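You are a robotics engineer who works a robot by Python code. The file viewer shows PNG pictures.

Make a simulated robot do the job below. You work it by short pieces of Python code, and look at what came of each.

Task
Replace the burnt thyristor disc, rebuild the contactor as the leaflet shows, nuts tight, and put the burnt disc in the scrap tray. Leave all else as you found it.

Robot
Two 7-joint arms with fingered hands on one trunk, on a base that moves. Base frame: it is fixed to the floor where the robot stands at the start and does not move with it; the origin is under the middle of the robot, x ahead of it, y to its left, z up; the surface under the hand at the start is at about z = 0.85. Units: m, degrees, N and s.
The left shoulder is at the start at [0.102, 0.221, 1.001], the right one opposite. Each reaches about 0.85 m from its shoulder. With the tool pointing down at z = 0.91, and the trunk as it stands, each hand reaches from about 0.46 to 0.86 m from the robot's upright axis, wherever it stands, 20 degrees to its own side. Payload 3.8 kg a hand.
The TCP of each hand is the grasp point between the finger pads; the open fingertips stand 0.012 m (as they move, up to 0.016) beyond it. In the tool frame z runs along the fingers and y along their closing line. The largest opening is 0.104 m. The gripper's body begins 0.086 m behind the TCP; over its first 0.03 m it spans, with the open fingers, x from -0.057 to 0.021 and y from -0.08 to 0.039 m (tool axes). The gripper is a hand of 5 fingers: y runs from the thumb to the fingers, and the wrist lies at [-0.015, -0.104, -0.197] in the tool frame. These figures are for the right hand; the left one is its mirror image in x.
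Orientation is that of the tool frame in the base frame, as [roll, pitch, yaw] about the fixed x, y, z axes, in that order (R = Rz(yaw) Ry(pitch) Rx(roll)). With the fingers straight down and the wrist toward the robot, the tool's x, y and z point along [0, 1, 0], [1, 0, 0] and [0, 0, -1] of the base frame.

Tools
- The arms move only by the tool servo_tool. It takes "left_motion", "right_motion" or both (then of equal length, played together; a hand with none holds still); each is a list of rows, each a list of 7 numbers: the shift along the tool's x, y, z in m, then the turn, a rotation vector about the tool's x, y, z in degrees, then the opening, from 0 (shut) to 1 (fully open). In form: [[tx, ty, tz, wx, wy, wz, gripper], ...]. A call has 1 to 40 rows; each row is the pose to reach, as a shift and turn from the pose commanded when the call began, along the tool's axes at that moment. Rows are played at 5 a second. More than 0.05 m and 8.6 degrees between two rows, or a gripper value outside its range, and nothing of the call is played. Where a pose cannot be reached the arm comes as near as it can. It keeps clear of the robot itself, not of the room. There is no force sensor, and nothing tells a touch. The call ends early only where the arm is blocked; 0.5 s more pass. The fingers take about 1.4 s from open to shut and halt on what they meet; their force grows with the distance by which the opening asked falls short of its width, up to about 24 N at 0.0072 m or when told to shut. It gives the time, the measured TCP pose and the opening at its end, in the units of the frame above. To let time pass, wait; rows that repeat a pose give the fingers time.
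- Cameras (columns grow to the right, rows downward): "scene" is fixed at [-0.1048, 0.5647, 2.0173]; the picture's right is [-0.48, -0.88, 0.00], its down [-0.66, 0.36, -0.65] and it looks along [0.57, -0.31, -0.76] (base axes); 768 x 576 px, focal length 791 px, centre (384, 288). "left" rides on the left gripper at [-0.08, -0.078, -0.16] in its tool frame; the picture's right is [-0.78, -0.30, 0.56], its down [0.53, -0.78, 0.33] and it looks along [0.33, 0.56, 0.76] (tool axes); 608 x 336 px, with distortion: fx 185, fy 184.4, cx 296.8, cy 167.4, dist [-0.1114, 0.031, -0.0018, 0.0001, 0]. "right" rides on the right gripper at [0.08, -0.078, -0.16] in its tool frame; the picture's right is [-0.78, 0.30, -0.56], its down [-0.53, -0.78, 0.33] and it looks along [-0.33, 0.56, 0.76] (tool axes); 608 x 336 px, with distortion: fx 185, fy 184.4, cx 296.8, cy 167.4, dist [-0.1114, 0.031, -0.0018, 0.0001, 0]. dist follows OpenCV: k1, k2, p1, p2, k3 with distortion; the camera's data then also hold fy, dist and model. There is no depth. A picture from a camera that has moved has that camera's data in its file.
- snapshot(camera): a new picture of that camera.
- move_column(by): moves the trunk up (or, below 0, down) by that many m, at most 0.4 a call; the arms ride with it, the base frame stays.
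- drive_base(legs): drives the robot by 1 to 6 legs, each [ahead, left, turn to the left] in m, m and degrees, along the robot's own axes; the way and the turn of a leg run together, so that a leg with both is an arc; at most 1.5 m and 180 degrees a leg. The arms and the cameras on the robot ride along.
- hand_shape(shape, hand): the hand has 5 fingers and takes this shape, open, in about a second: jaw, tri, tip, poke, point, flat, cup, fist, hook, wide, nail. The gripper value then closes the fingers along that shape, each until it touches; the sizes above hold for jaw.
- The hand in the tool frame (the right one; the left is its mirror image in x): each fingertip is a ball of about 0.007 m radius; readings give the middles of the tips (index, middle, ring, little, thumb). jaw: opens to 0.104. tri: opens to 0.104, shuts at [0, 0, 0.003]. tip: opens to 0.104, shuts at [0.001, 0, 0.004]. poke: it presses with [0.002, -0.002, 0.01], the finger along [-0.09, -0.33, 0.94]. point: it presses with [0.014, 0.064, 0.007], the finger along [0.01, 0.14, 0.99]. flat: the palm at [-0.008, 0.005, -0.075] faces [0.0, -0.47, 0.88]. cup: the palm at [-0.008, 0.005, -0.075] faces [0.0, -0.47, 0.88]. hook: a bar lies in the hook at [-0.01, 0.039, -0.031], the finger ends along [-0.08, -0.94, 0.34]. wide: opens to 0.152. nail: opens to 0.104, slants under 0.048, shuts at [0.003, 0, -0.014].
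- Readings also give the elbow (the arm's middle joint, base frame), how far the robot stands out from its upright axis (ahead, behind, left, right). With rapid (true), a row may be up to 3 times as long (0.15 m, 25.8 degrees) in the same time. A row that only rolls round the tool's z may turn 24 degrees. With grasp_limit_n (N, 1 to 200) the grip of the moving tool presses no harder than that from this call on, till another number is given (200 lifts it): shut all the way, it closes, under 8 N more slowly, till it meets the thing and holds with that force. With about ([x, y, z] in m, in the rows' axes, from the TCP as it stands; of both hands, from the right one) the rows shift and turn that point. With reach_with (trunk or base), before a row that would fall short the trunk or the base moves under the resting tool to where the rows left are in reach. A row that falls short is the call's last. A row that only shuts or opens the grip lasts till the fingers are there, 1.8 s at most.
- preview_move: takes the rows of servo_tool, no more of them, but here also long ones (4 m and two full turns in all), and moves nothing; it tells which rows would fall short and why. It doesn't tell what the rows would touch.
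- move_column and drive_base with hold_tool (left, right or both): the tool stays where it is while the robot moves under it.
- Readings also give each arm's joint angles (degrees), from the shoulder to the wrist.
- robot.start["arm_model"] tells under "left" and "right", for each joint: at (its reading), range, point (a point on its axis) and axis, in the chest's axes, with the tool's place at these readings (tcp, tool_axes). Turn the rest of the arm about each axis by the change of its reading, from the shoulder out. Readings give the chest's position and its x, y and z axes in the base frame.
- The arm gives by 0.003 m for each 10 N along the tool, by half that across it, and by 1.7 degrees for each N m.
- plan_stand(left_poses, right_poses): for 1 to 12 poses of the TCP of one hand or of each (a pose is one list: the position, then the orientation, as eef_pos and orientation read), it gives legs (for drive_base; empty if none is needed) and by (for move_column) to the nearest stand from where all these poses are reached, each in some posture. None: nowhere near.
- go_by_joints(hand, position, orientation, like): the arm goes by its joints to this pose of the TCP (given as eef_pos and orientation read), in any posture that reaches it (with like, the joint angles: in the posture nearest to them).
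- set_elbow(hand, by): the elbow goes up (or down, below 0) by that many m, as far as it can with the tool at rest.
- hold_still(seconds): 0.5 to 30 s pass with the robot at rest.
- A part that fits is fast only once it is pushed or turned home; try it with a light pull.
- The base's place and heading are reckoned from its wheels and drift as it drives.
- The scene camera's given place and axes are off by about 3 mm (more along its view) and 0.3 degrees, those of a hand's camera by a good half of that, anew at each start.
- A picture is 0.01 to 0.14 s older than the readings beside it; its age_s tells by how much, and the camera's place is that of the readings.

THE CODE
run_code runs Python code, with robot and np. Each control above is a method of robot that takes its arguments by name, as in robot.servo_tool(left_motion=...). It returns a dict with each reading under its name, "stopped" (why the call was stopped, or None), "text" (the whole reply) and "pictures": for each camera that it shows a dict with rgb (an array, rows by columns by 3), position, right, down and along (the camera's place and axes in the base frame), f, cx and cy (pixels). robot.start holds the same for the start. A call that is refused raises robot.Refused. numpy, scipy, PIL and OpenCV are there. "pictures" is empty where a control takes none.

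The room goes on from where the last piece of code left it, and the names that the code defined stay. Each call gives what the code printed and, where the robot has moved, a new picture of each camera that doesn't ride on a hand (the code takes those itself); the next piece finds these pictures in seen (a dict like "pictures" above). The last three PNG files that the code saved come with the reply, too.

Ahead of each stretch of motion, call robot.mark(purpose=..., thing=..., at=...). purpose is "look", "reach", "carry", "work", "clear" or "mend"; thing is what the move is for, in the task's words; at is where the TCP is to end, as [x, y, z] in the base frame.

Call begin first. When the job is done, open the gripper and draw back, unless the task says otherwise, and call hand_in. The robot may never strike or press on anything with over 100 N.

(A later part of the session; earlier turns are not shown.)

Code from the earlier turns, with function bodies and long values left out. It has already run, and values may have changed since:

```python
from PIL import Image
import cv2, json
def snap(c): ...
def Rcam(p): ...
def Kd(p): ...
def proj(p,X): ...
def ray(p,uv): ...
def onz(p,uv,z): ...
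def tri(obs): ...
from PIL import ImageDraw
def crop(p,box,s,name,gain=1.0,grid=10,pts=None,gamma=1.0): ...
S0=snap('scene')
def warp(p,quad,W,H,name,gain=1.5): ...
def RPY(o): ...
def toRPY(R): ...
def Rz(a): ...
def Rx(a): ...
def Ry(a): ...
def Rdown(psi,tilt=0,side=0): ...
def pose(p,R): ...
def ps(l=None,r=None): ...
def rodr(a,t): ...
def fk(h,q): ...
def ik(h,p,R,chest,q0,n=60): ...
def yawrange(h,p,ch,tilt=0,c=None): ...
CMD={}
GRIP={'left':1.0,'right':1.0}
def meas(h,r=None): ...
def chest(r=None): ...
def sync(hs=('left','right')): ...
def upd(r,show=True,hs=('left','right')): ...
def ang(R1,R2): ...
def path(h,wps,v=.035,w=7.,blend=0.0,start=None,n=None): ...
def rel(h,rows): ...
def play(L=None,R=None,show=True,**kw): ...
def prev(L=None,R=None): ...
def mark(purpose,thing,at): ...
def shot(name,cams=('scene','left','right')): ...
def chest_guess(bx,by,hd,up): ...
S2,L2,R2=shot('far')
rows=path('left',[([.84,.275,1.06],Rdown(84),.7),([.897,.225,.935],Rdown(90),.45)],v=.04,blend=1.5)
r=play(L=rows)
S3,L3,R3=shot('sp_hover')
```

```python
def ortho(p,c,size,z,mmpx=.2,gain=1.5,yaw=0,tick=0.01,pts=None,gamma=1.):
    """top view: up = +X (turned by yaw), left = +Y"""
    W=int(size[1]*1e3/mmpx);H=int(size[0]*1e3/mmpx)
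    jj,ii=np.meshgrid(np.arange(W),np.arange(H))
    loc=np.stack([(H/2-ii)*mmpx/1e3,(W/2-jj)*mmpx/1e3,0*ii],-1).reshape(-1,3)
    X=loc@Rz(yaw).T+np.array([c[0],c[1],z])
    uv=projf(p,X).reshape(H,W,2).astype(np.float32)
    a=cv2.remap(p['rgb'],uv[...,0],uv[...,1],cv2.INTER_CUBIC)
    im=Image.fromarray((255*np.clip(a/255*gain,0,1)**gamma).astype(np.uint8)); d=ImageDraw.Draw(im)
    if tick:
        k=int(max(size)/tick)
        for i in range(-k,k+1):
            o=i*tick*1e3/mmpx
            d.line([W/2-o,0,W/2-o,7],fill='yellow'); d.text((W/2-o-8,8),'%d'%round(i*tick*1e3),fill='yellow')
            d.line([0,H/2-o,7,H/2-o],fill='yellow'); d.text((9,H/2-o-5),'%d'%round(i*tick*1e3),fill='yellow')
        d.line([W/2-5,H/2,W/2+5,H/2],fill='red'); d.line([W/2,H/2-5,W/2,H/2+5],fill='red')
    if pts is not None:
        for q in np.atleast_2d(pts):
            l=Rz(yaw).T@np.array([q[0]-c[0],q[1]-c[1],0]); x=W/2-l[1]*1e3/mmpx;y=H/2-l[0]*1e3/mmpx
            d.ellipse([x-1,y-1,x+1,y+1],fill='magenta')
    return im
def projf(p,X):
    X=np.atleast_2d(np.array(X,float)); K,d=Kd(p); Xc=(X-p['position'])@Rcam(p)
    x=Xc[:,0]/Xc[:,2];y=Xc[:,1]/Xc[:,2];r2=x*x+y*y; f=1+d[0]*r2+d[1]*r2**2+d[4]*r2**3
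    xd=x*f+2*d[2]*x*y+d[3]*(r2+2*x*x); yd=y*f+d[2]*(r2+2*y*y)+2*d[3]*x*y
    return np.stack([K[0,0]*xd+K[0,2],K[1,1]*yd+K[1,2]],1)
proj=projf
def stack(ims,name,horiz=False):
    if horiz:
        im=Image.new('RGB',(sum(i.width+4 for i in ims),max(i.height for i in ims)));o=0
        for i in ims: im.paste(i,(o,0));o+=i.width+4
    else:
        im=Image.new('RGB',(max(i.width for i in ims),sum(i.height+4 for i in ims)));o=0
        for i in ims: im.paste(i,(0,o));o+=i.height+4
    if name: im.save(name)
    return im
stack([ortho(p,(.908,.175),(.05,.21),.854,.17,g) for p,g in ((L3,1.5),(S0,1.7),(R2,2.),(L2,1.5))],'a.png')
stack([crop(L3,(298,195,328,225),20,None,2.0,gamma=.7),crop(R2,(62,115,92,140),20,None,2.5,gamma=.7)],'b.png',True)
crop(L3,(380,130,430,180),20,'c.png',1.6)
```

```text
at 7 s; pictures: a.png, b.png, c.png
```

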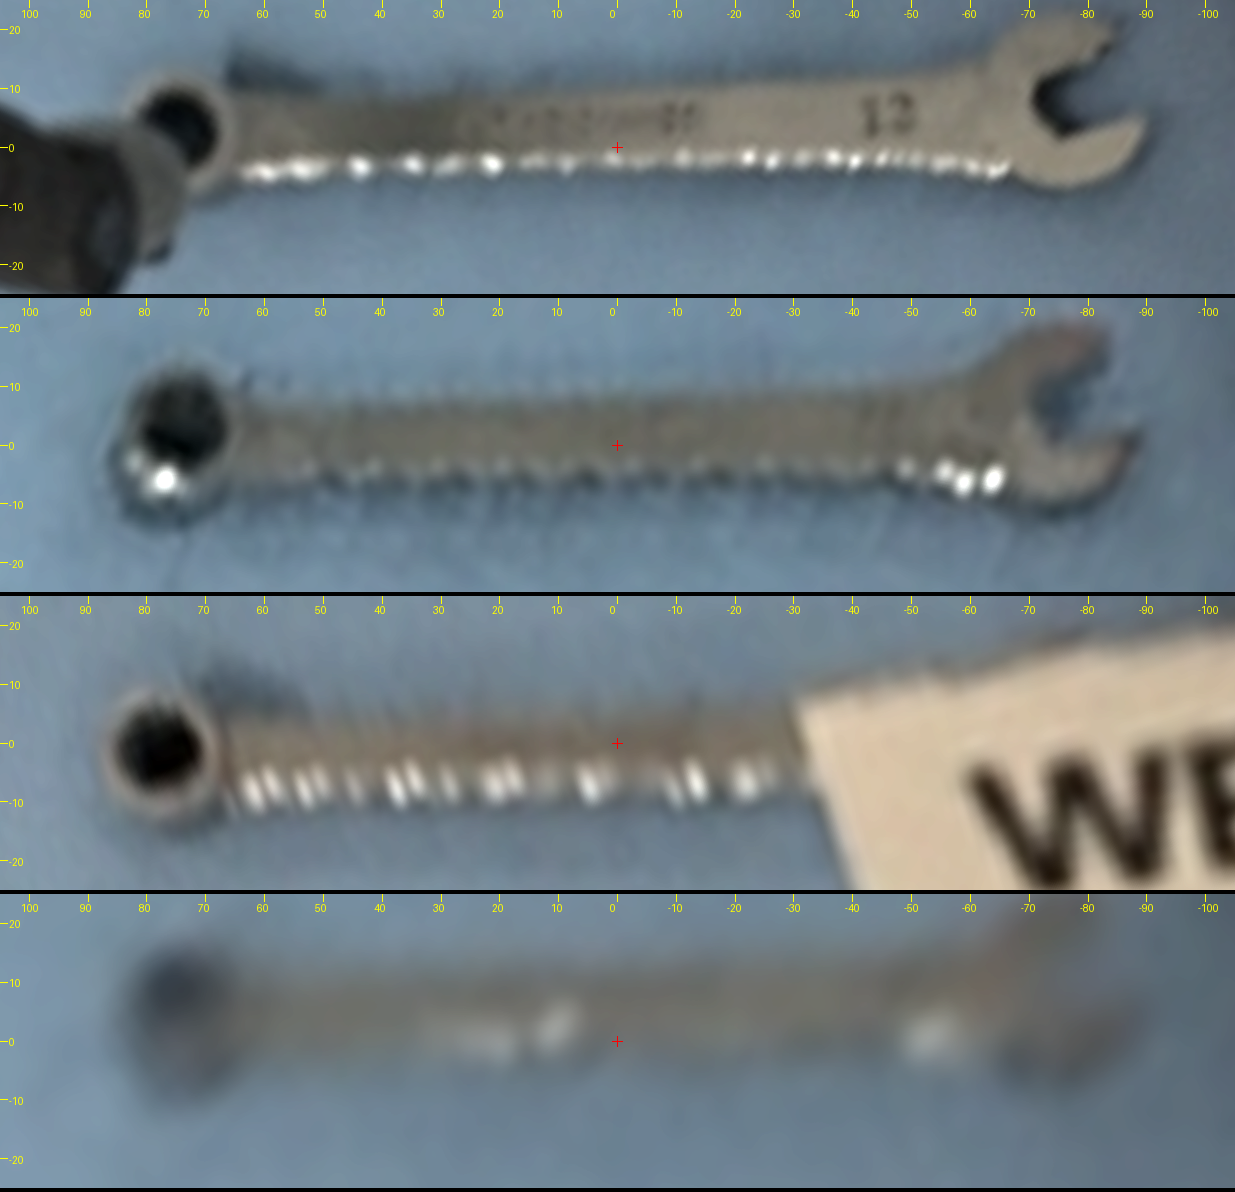

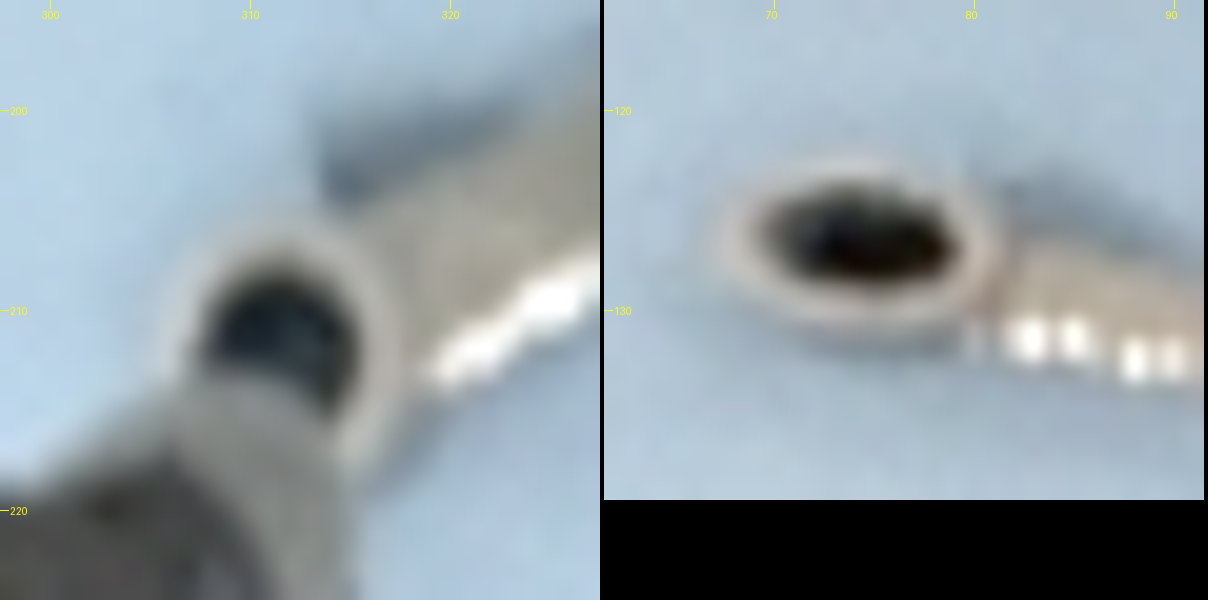

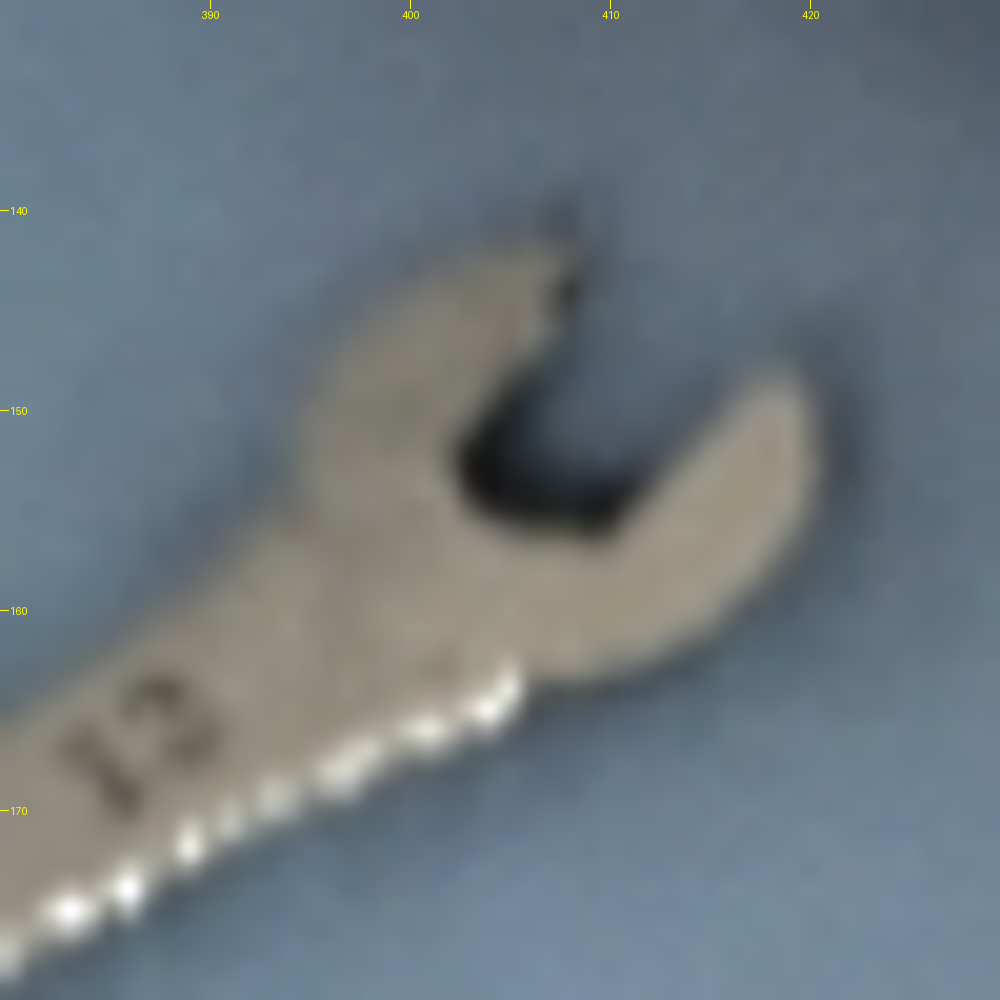

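```python
mark('reach','spanner',[.9115,.172,.875])
r=upd(robot.hand_shape(shape='nail',hand='left'),hs=('left',)); GRIP['left']=1.0
print(r['left_fingertips'])
rows=path('left',[([.9105,.178,.90],Rdown(91.3),.33),([.9115,.172,.876],None,.28)],v=.015,blend=1.)
r=play(L=rows)
print(r['left_fingertips'])
S4,L4,R4=shot('sp_low')
crop(L4,(220,100,440,280),6,'a.png',1.3)
stack([ortho(L4,(.908,.175),(.05,.21),.854,.17,1.5),ortho(L3,(.908,.175),(.05,.21),.854,.17,1.5)],'b.png')
```

```text
left t=8.4 p=[0.8982 0.2246 0.9336] o=[-179.9   -0.1   90. ] w=0.0971 q=[-41, 135, 25, 85, 89, -37, 59] | err mm [ 1.2 -0.4 -1.4] deg [0.1 0.1 0. ]
[[-0.001, 0.0581, 0.0018], [0.009, -0.0024, -0.045], [0.0247, -0.0066, -0.0514], [0.0375, -0.0078, -0.0564], [-0.0009, -0.0596, 0.0021]]
left t=10.3 p=[0.912  0.171  0.8742] o=[180.    0.1  91.5] w=0.0318 q=[-56, 142, 34, 77, 82, -38, 69] | err mm [ 0.5 -1.  -1.8] deg [-0.1 -0.   0.2]
[[-0.0022, 0.0218, -0.0144], [0.009, -0.004, -0.047], [0.0245, -0.0067, -0.0553], [0.0364, -0.0082, -0.0606], [-0.0014, -0.0239, -0.0147]]
at 10 s; pictures: scene, a.png, b.png
```

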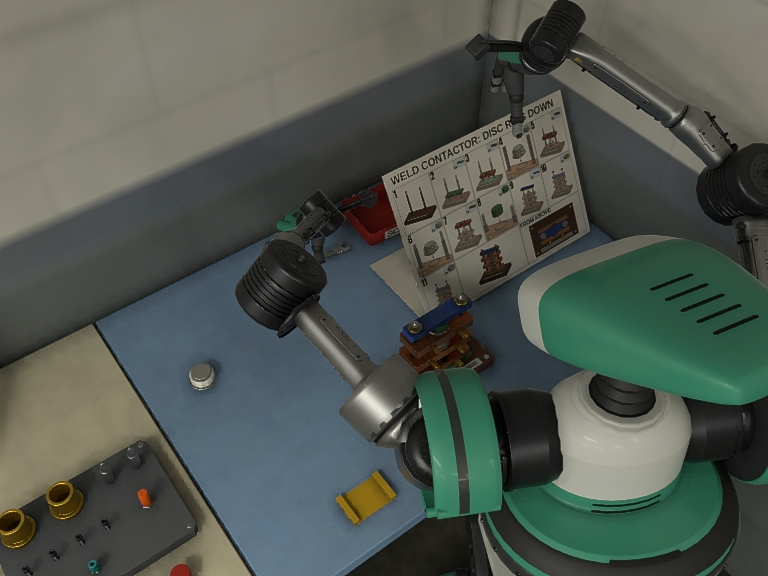

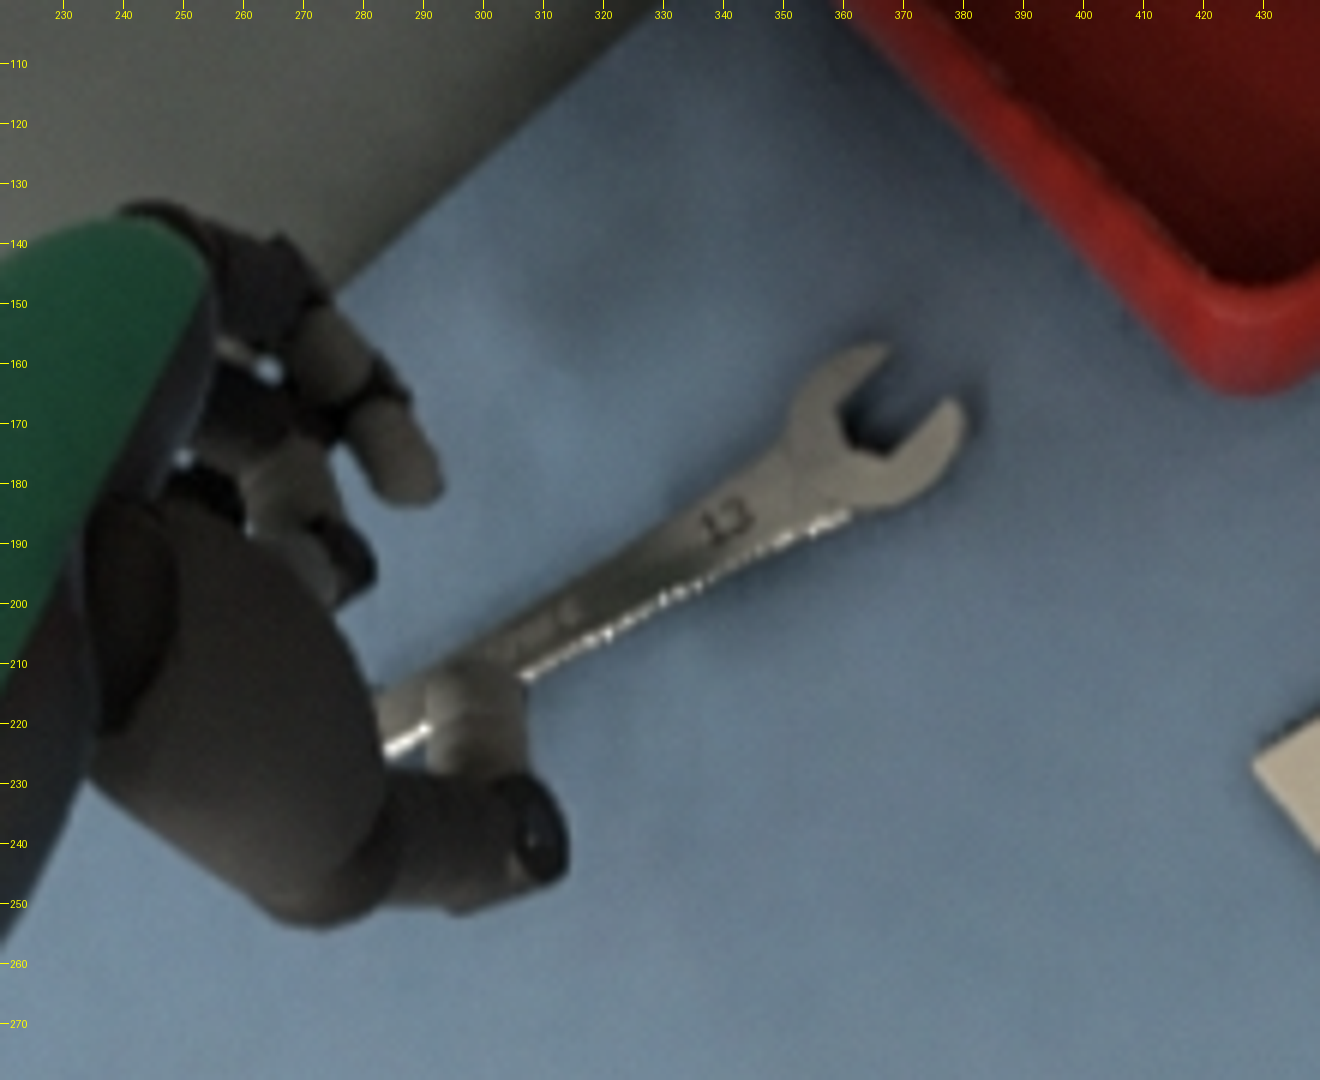

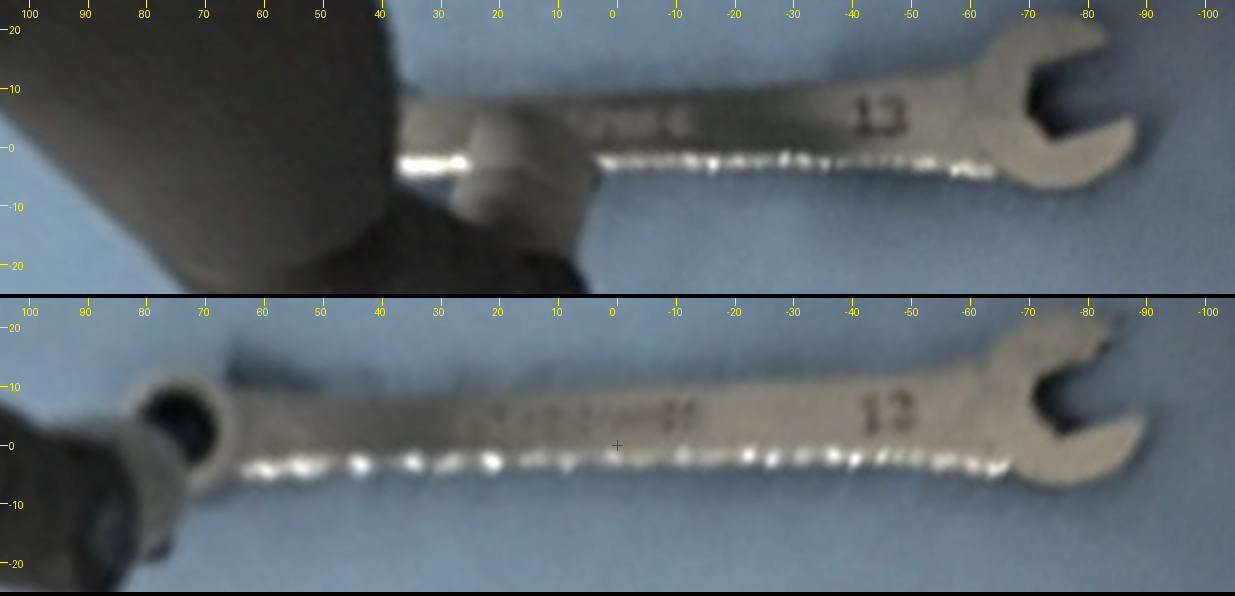

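```python
print(prev(L=path('left',[([.912,.173,.838],None,.22)],v=.01)))
mark('reach','spanner',[.912,.172,.844])
r=play(L=path('left',[([.912,.173,.850],None,.22)],v=.008))
print(r['left_fingertips'])
def touchdown(h,dz=.002,n=6,thr=.0008,base=None,dirv=(0,0,-1),**kw):
    dirv=np.array(dirv,float)
    e0=-(meas(h)[0]-CMD[h][0])@dirv if base is None else base
    for i in range(n):
        row=[(CMD[h][0]+dirv*dz,CMD[h][1],GRIP[h])]
        r=play(**{h[0].upper():row},show=False,**kw)
        e=-(meas(h)[0]-CMD[h][0])@dirv-e0
        ft=np.array(r[h+'_fingertips'])
        print('cmd',CMD[h][0],'meas',meas(h)[0],'lag mm %.1f'%(e*1e3),'w',r[h+'_gripper_width'],ft[0],ft[4])
        if e>thr: return True
    return False
touchdown('left',.0025,4,.001)
```

```text
every row is in reach
left fingertips at the last pose, as now bent (base frame): [[0.934, 0.172, 0.851], [0.908, 0.182, 0.884], [0.904, 0.198, 0.892], [0.903, 0.209, 0.898], [0.888, 0.172, 0.852]]
left t=11.7 p=[0.9127 0.1726 0.8469] o=[180.    0.   91.5] w=0.0233 q=[-59, 142, 34, 76, 80, -35, 72] | err mm [ 0.7 -0.4 -3.1] deg [-0.   0.   0.2]
[[-0.0024, 0.0185, -0.0147], [0.009, -0.004, -0.047], [0.0245, -0.0067, -0.0553], [0.0365, -0.0086, -0.062], [-0.0021, -0.0193, -0.0148]]
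cmd [0.912  0.173  0.8475] meas [0.9123 0.1736 0.846 ] lag mm 1.6 w 0.0233 [-0.0024  0.0185 -0.0147] [-0.0021 -0.0193 -0.0148]
at 12 s; pictures: scene
```

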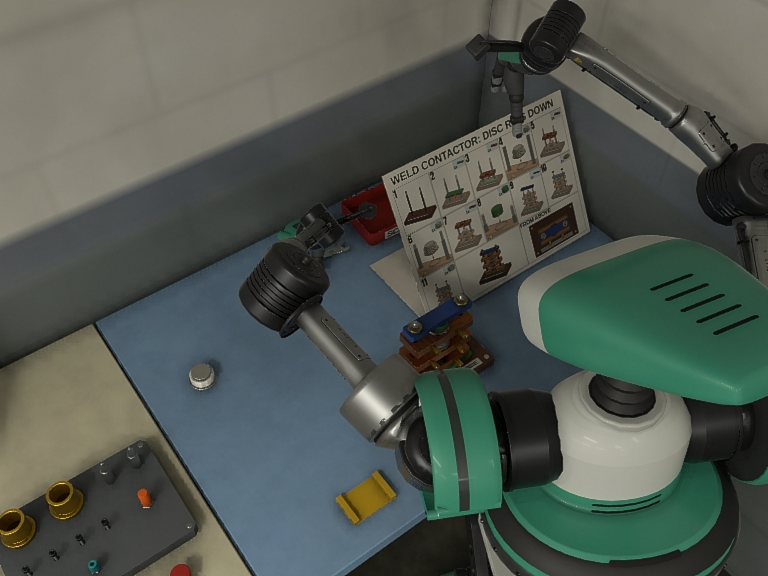

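```python
touchdown('left',.0025,3,.0012,base=-.002)
S5,L5,R5=shot('sp_down')
crop(L5,(220,130,400,270),7,'a.png',1.5)
```

```text
cmd [0.912 0.173 0.845] meas [0.9127 0.174  0.844 ] lag mm 1.0 w 0.0233 [-0.0024  0.0185 -0.0147] [-0.0021 -0.0193 -0.0148]
cmd [0.912  0.173  0.8425] meas [0.9115 0.1735 0.8425] lag mm 2.0 w 0.0242 [-0.0025  0.0178 -0.0135] [-0.0021 -0.0193 -0.0148]
at 13 s; pictures: scene, a.png
```

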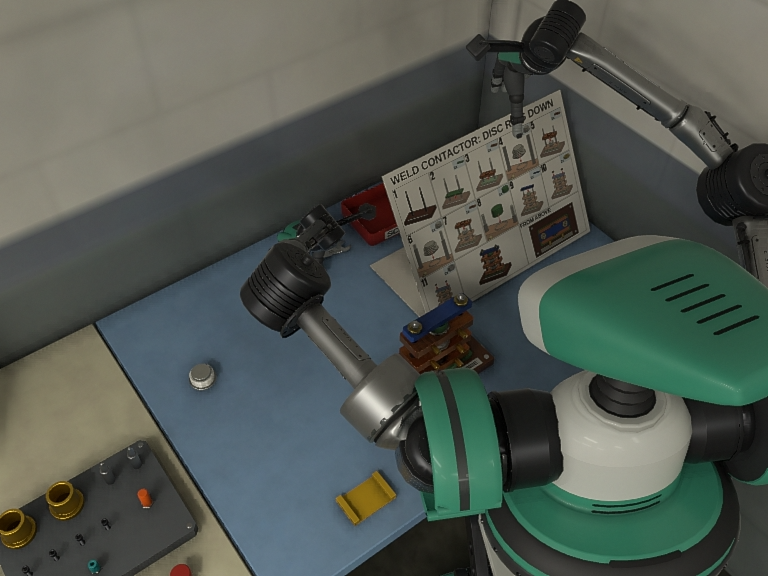

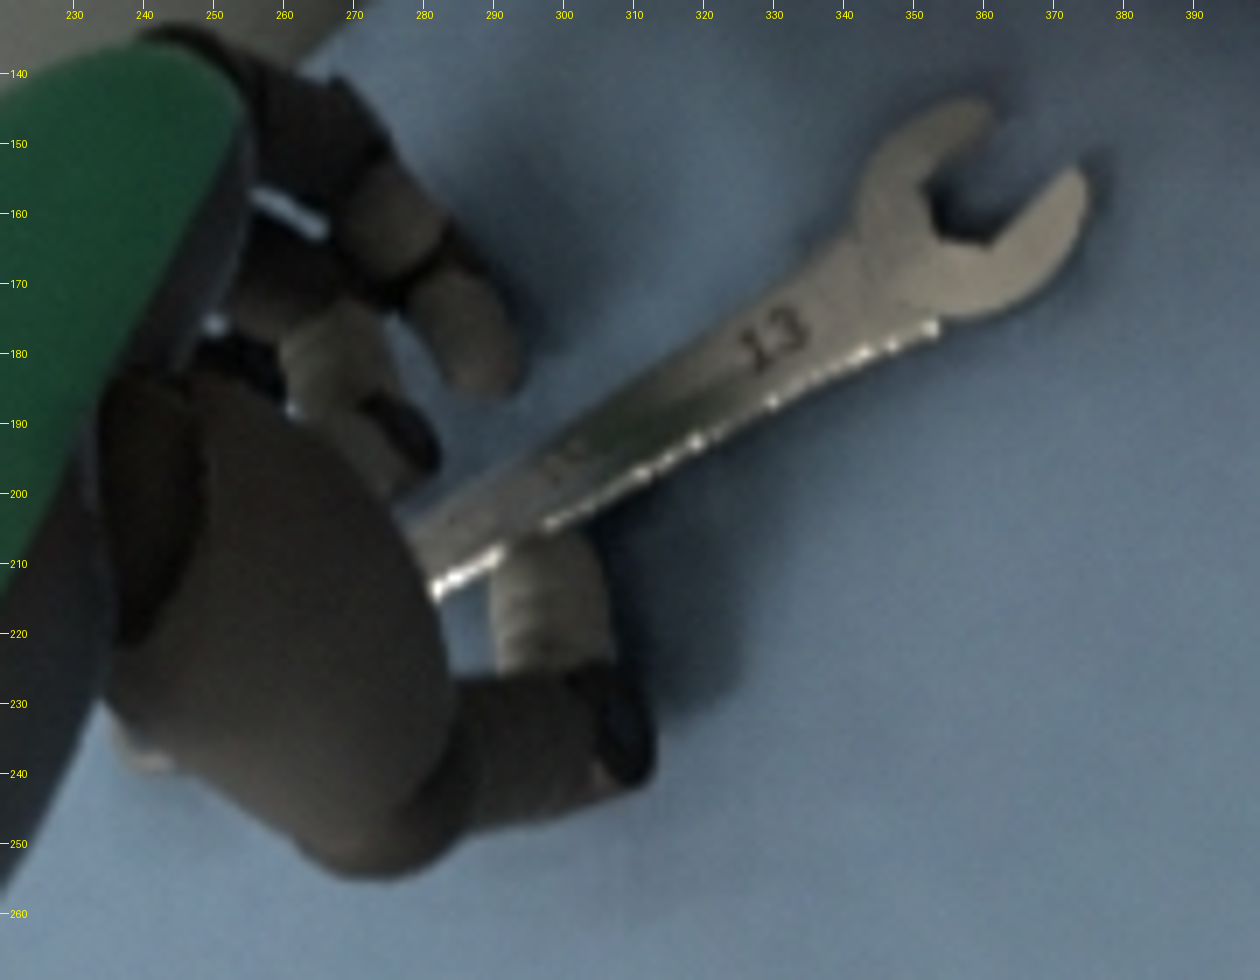

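```python
mark('reach','spanner',CMD['left'][0])
r=play(L=[(CMD['left'][0],CMD['left'][1],0.)],grasp_limit_n=8)
print(r['left_fingertips'])
S6,L6,R6=shot('sp_shut')
i1=crop(L6,(220,130,400,270),6,None,1.5)
if r['left_gripper_width']>.003:
    mark('carry','spanner',CMD['left'][0]+[0,0,.024])
    r=play(L=[(CMD['left'][0]+[0,0,.008*k],CMD['left'][1],0.) for k in (1,2,3)])
    print(r['left_fingertips'])
S7,L7,R7=shot('sp_lift')
stack([i1,crop(L7,(220,130,400,270),6,None,1.5)],'a.png')
```

```text
left t=14.1 p=[0.9119 0.1732 0.8427] o=[179.9   0.   91.5] w=0.0145 q=[-60, 143, 34, 75, 79, -34, 72] | err mm [-0.1  0.2  0.2] deg [ 0.  -0.1  0.2]
[[-0.0023, 0.0117, -0.0144], [0.009, -0.004, -0.047], [0.0245, -0.0067, -0.0553], [0.0358, -0.0076, -0.0607], [-0.0023, -0.0142, -0.0155]]
left t=15.2 p=[0.9133 0.1736 0.8655] o=[-180.     0.    91.5] w=0.0061 q=[-57, 142, 34, 76, 81, -37, 70] | err mm [ 1.3  0.6 -1. ] deg [-0.   0.   0.2]
[[-0.0037, 0.0051, -0.0162], [0.0093, -0.0035, -0.0537], [0.0248, -0.0072, -0.0612], [0.0356, -0.0084, -0.0671], [-0.0035, -0.0091, -0.0173]]
at 15 s; pictures: scene, a.png
```

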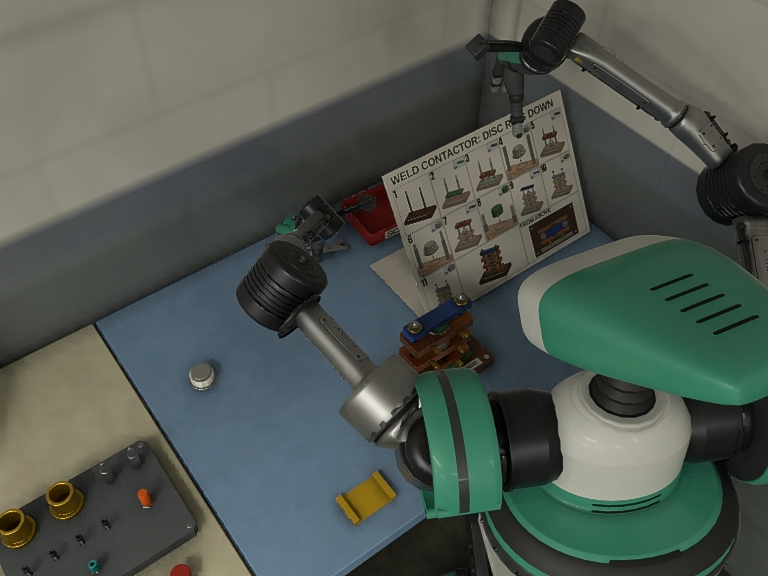

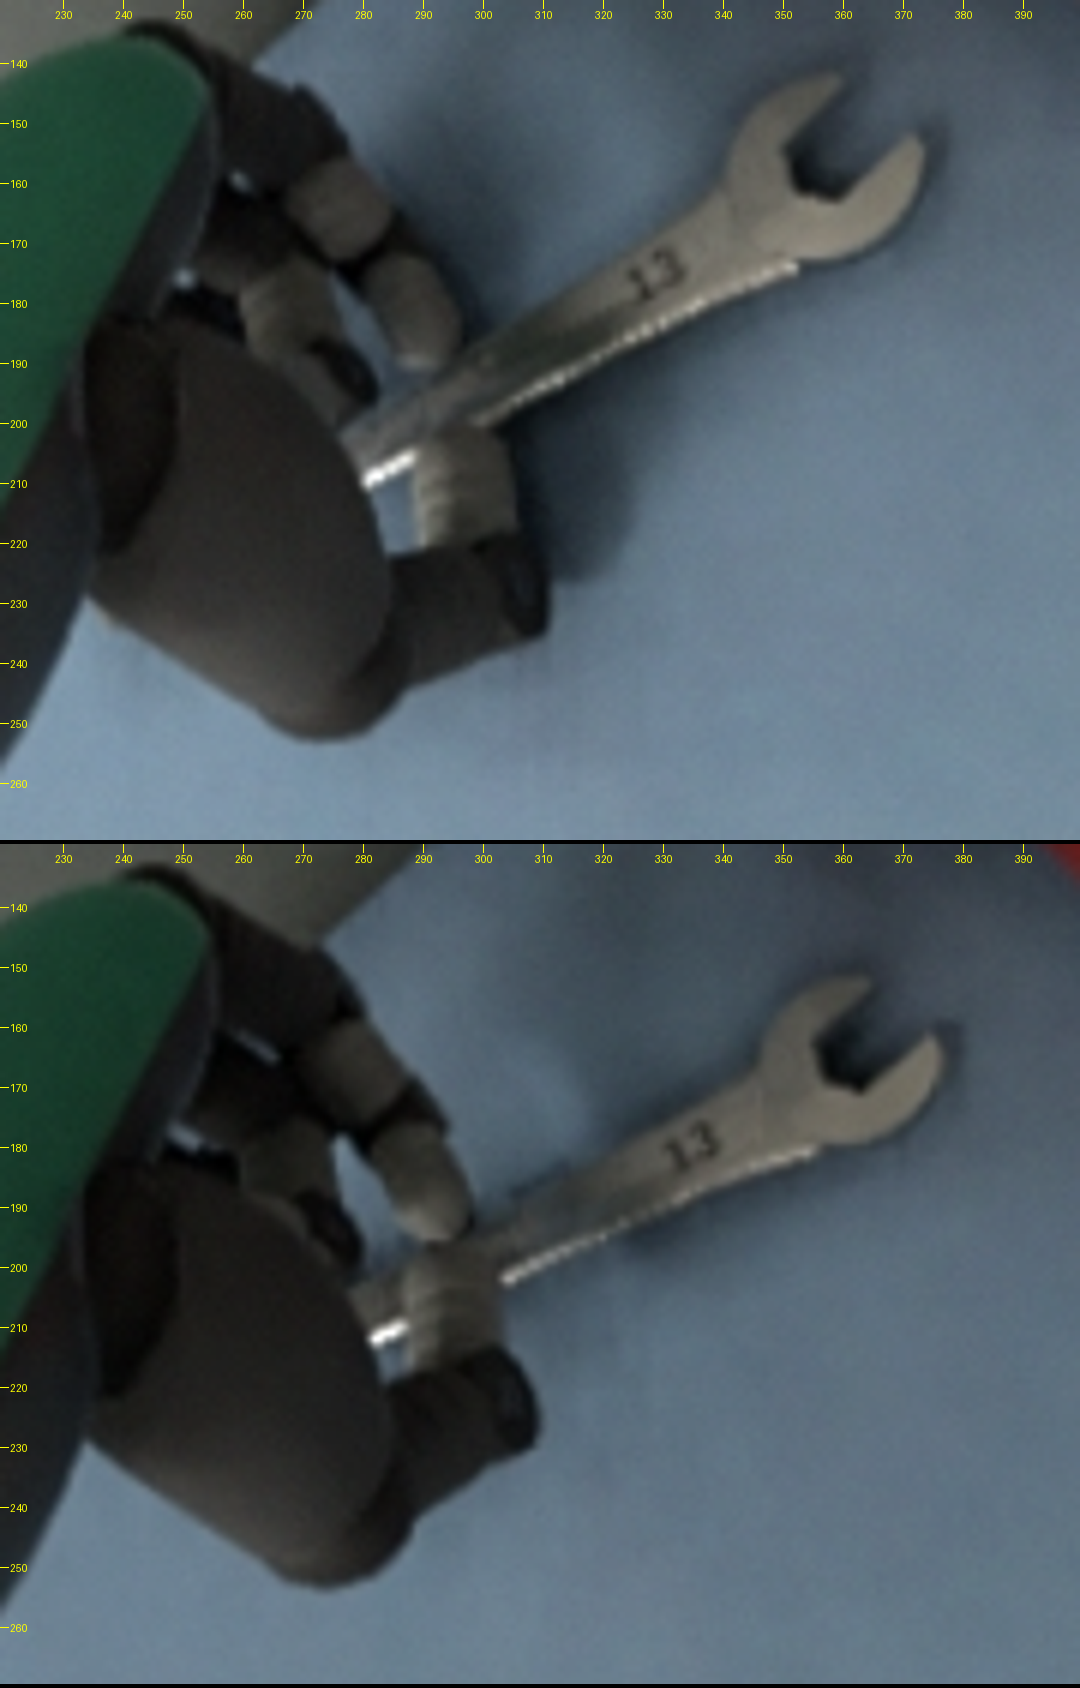

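```python
stack([ortho(p,(.908,.175),(.05,.21),.855,.17,1.7) for p in (L4,L5,L6,L7)],'a.png')
stack([crop(p,(270,170,320,225),12,None,2.2,gamma=.8) for p in (L5,L6)],'b.png',True)
```

```text
at 15 s; pictures: a.png, b.png
```

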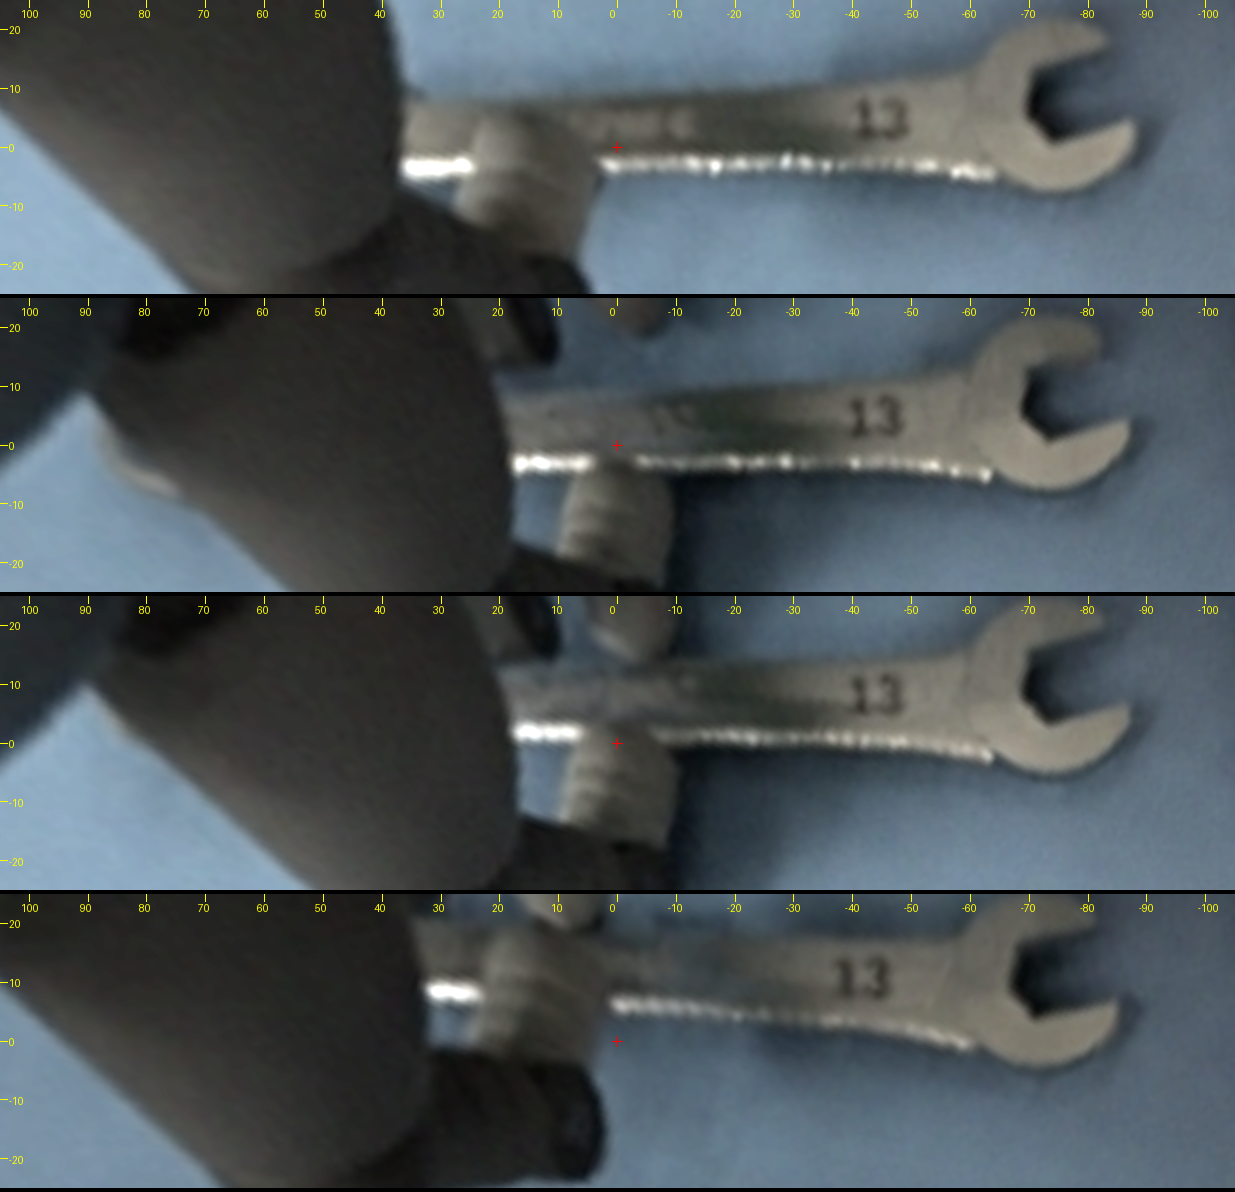

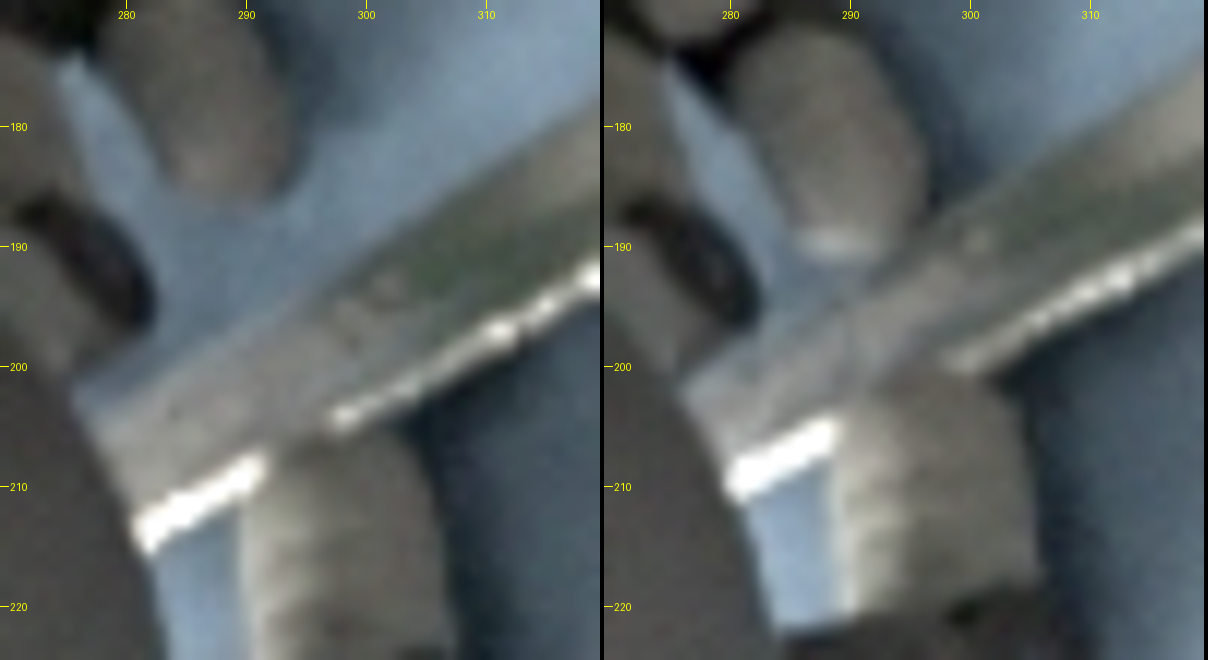

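```python
def tips(p,h):
    s=p['state']; P,R=meas(h,s); return np.array(s[h+'_fingertips'])@R.T+P
def ball(p,c,r,n=24):
    v=c-p['position']; v/=np.linalg.norm(v); a=np.cross(v,[0,0,1.]);a/=np.linalg.norm(a);b=np.cross(v,a)
    t=np.linspace(0,2*np.pi,n,endpoint=False); return c+r*(np.outer(np.cos(t),a)+np.outer(np.sin(t),b))
stack([crop(p,(270,170,320,225),9,None,2.2,gamma=.8,pts=proj(p,np.vstack([ball(p,tips(p,'left')[i],.007) for i in (0,4)]))) for p in (L5,L6,L7)],'a.png',True)
stack([crop(p,(310,225,360,275),9,None,1.8) for p in (S5,S6,S7)],'b.png',True)
stack([crop(p,(30,95,150,165),7,None,2.2) for p in (R5,R6,R7)],'c.png')
```

```text
at 15 s; pictures: a.png, b.png, c.png
```

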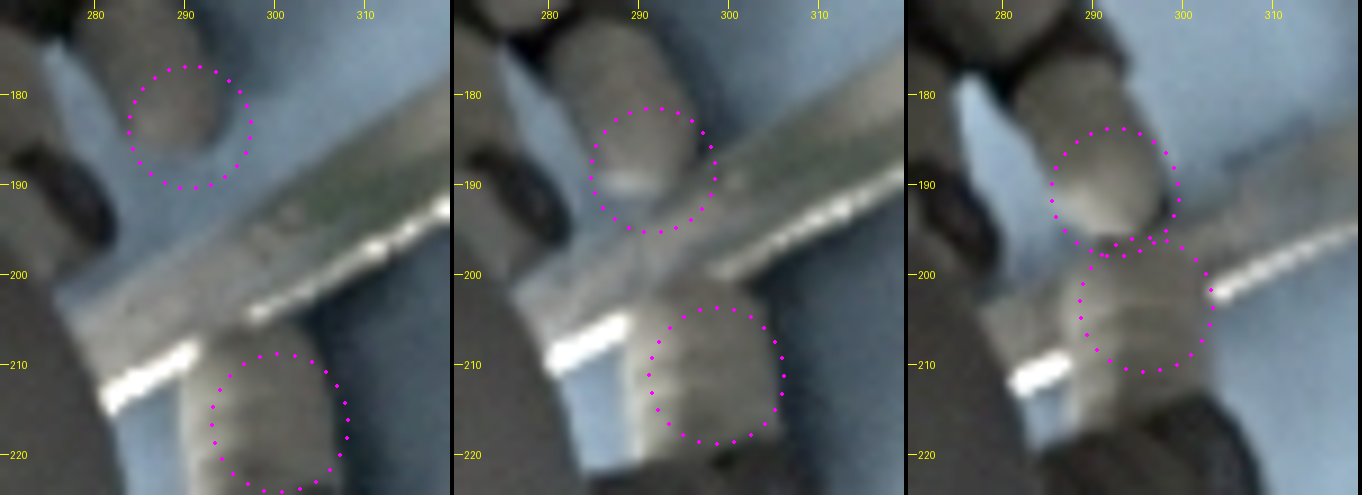

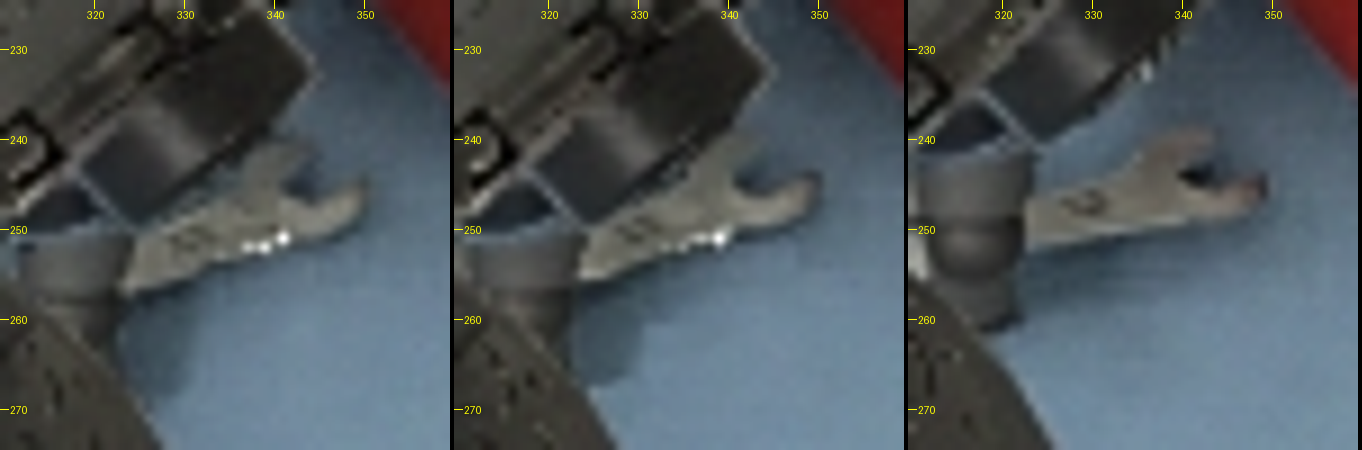

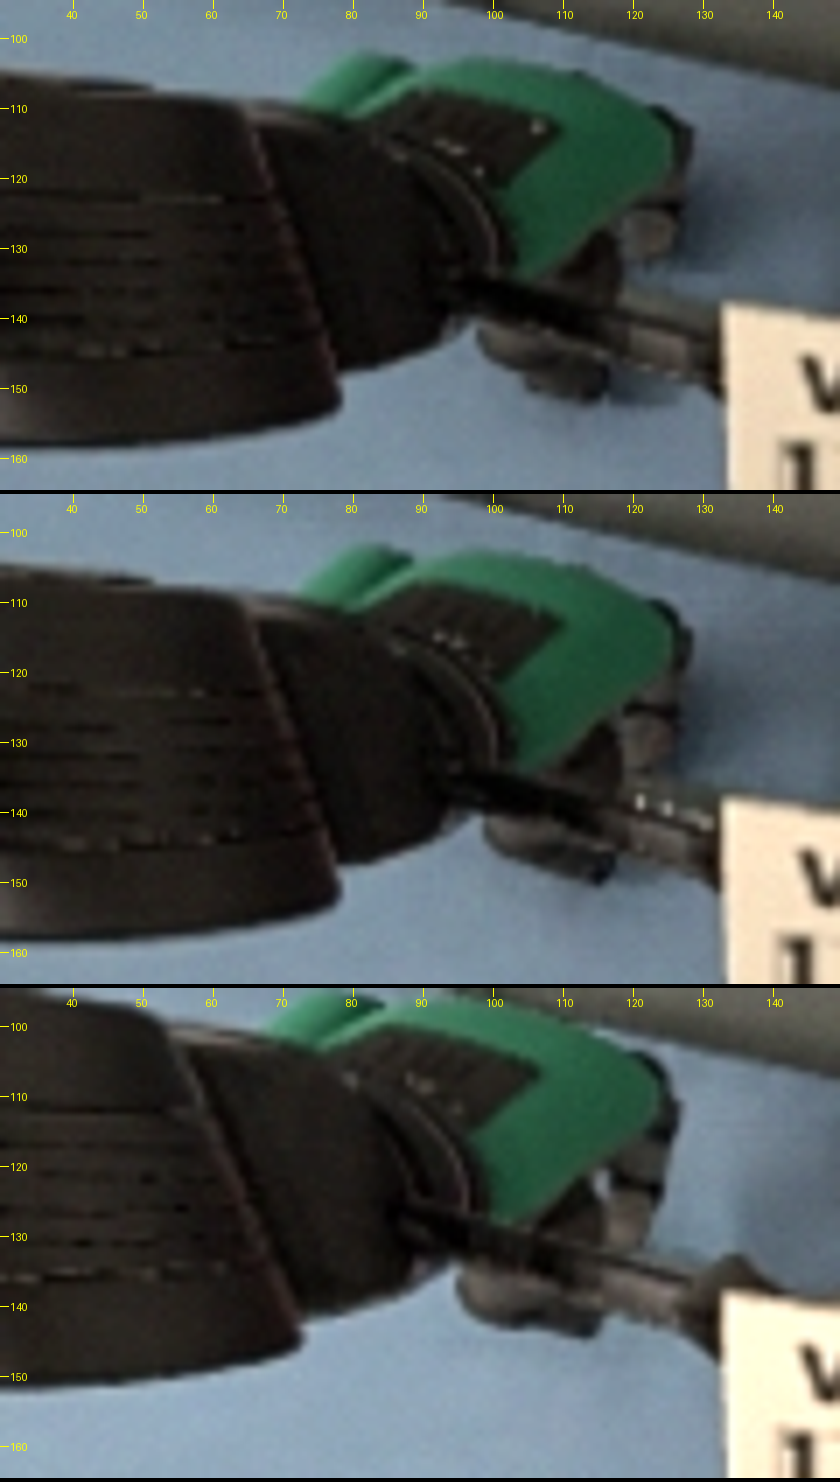

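```python
obs={'13':[((S5,(330.3,251.2)),(L5,(329.5,177.8))),((S6,(329.5,250.3)),(L6,(328.7,175.3))),((S7,(328.9,247.2)),(L7,(334.8,180.8)))],
 'tip':[((S5,(349.5,244.8)),(L5,(373.3,153.8))),((S6,(349.5,244.0)),(L6,(372,152.3))),((S7,(348.7,244.2)),(L7,(375.2,161.3)))]}
for k,v in obs.items():
    for o in v: print(k,tri(o))
for p in (L5,L6,L7): print(tips(p,'left')[[0,4]])
crop(L7,(225,150,330,260),11,'a.png',2.4,gamma=.8)
```

```text
13 (array([0.9121, 0.1311, 0.8552]), [array([-0.32, -0.3 ]), array([0.82, 0.55])])
13 (array([0.9159, 0.1309, 0.8541]), [array([-0.27, -0.26]), array([0.68, 0.47])])
13 (array([0.914 , 0.1317, 0.8642]), [array([0.15, 0.12]), array([-0.34, -0.2 ])])
tip (array([0.9127, 0.0876, 0.8512]), [array([-0.41, -0.2 ]), array([1.08, 0.33])])
tip (array([0.914 , 0.0873, 0.8526]), [array([-0.59, -0.31]), array([1.56, 0.51])])
tip (array([0.9147, 0.0889, 0.852 ]), [array([-0.63, -0.27]), array([1.47, 0.38])])
[[0.9293 0.1715 0.856 ]
 [0.8922 0.1709 0.8573]]
[[0.9236 0.1712 0.8571]
 [0.8977 0.1705 0.8582]]
[[0.9185 0.17   0.8817]
 [0.9043 0.1699 0.8828]]
at 15 s; pictures: a.png
```

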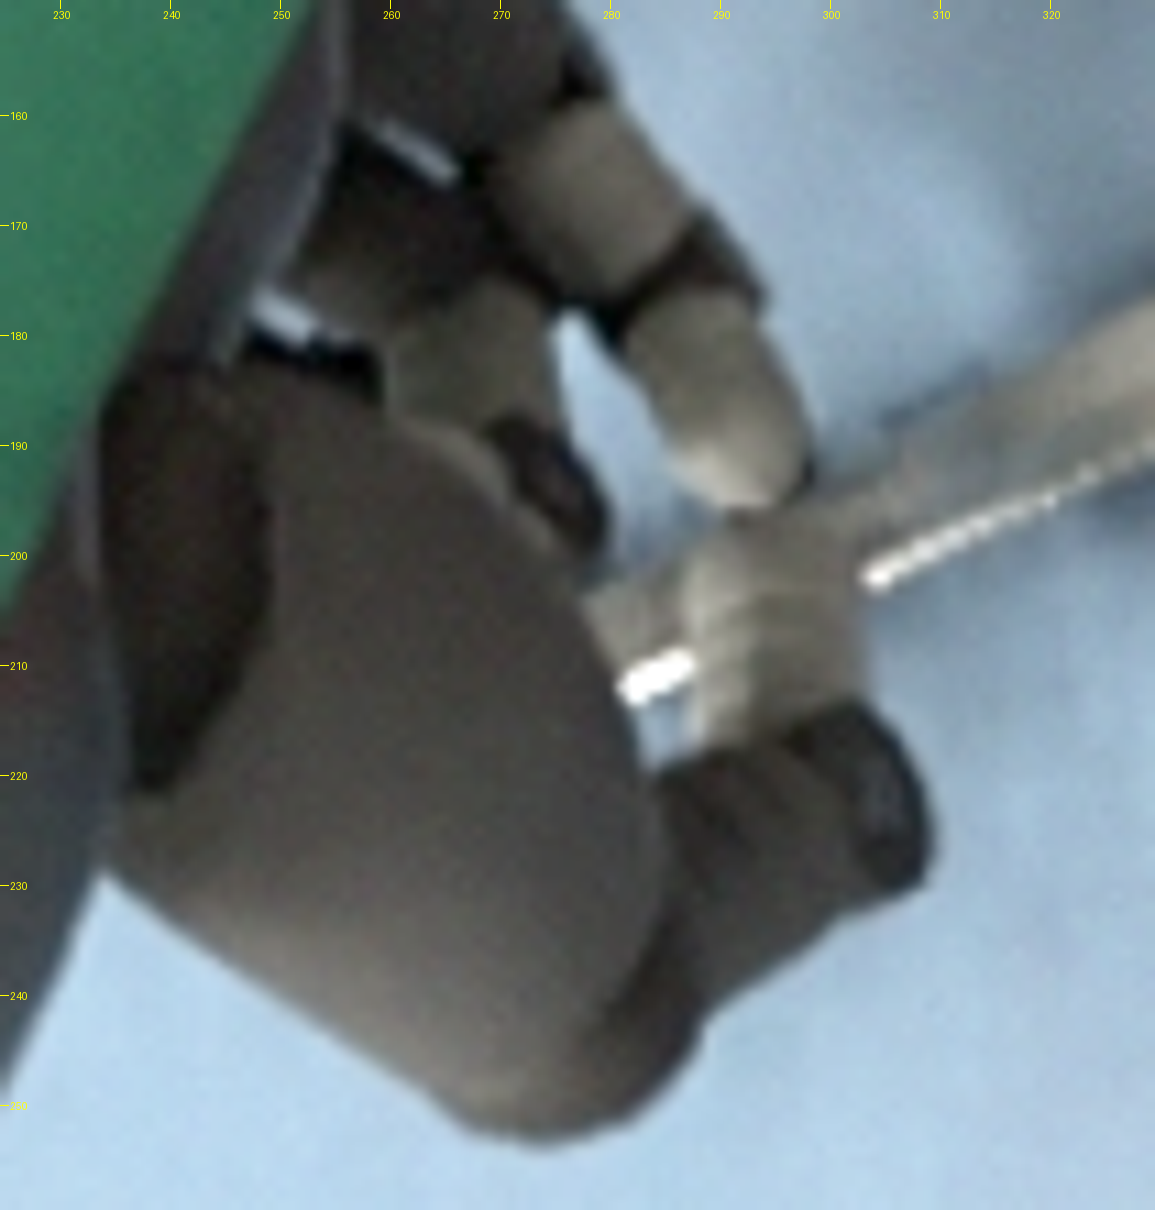

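```python
mark('carry','spanner',CMD['left'][0]+[0,0.004,.018])
r=play(L=[(CMD['left'][0]+[0,0.002*k,.009*k],CMD['left'][1],0.) for k in (1,2)])
print(r['left_fingertips'])
S8,L8,R8=shot('sp_lift2')
stack([crop(L7,(220,130,400,270),6,None,1.7),crop(L8,(220,130,400,270),6,None,1.7)],'a.png')
stack([crop(p,(290,215,360,285),9,None,1.8) for p in (S7,S8)],'b.png',True)
```

```text
left t=16.1 p=[0.9121 0.1773 0.883 ] o=[-180.     0.    91.5] w=0.0000 q=[-55, 141, 35, 78, 83, -38, 68] | err mm [ 0.1  0.3 -1.5] deg [-0.   0.   0.2]
[[-0.0032, 0.0038, -0.0143], [0.0077, -0.004, -0.0489], [0.0251, -0.0073, -0.0563], [0.0357, -0.0079, -0.064], [-0.0033, -0.0072, -0.0152]]
at 16 s; pictures: scene, a.png, b.png
```

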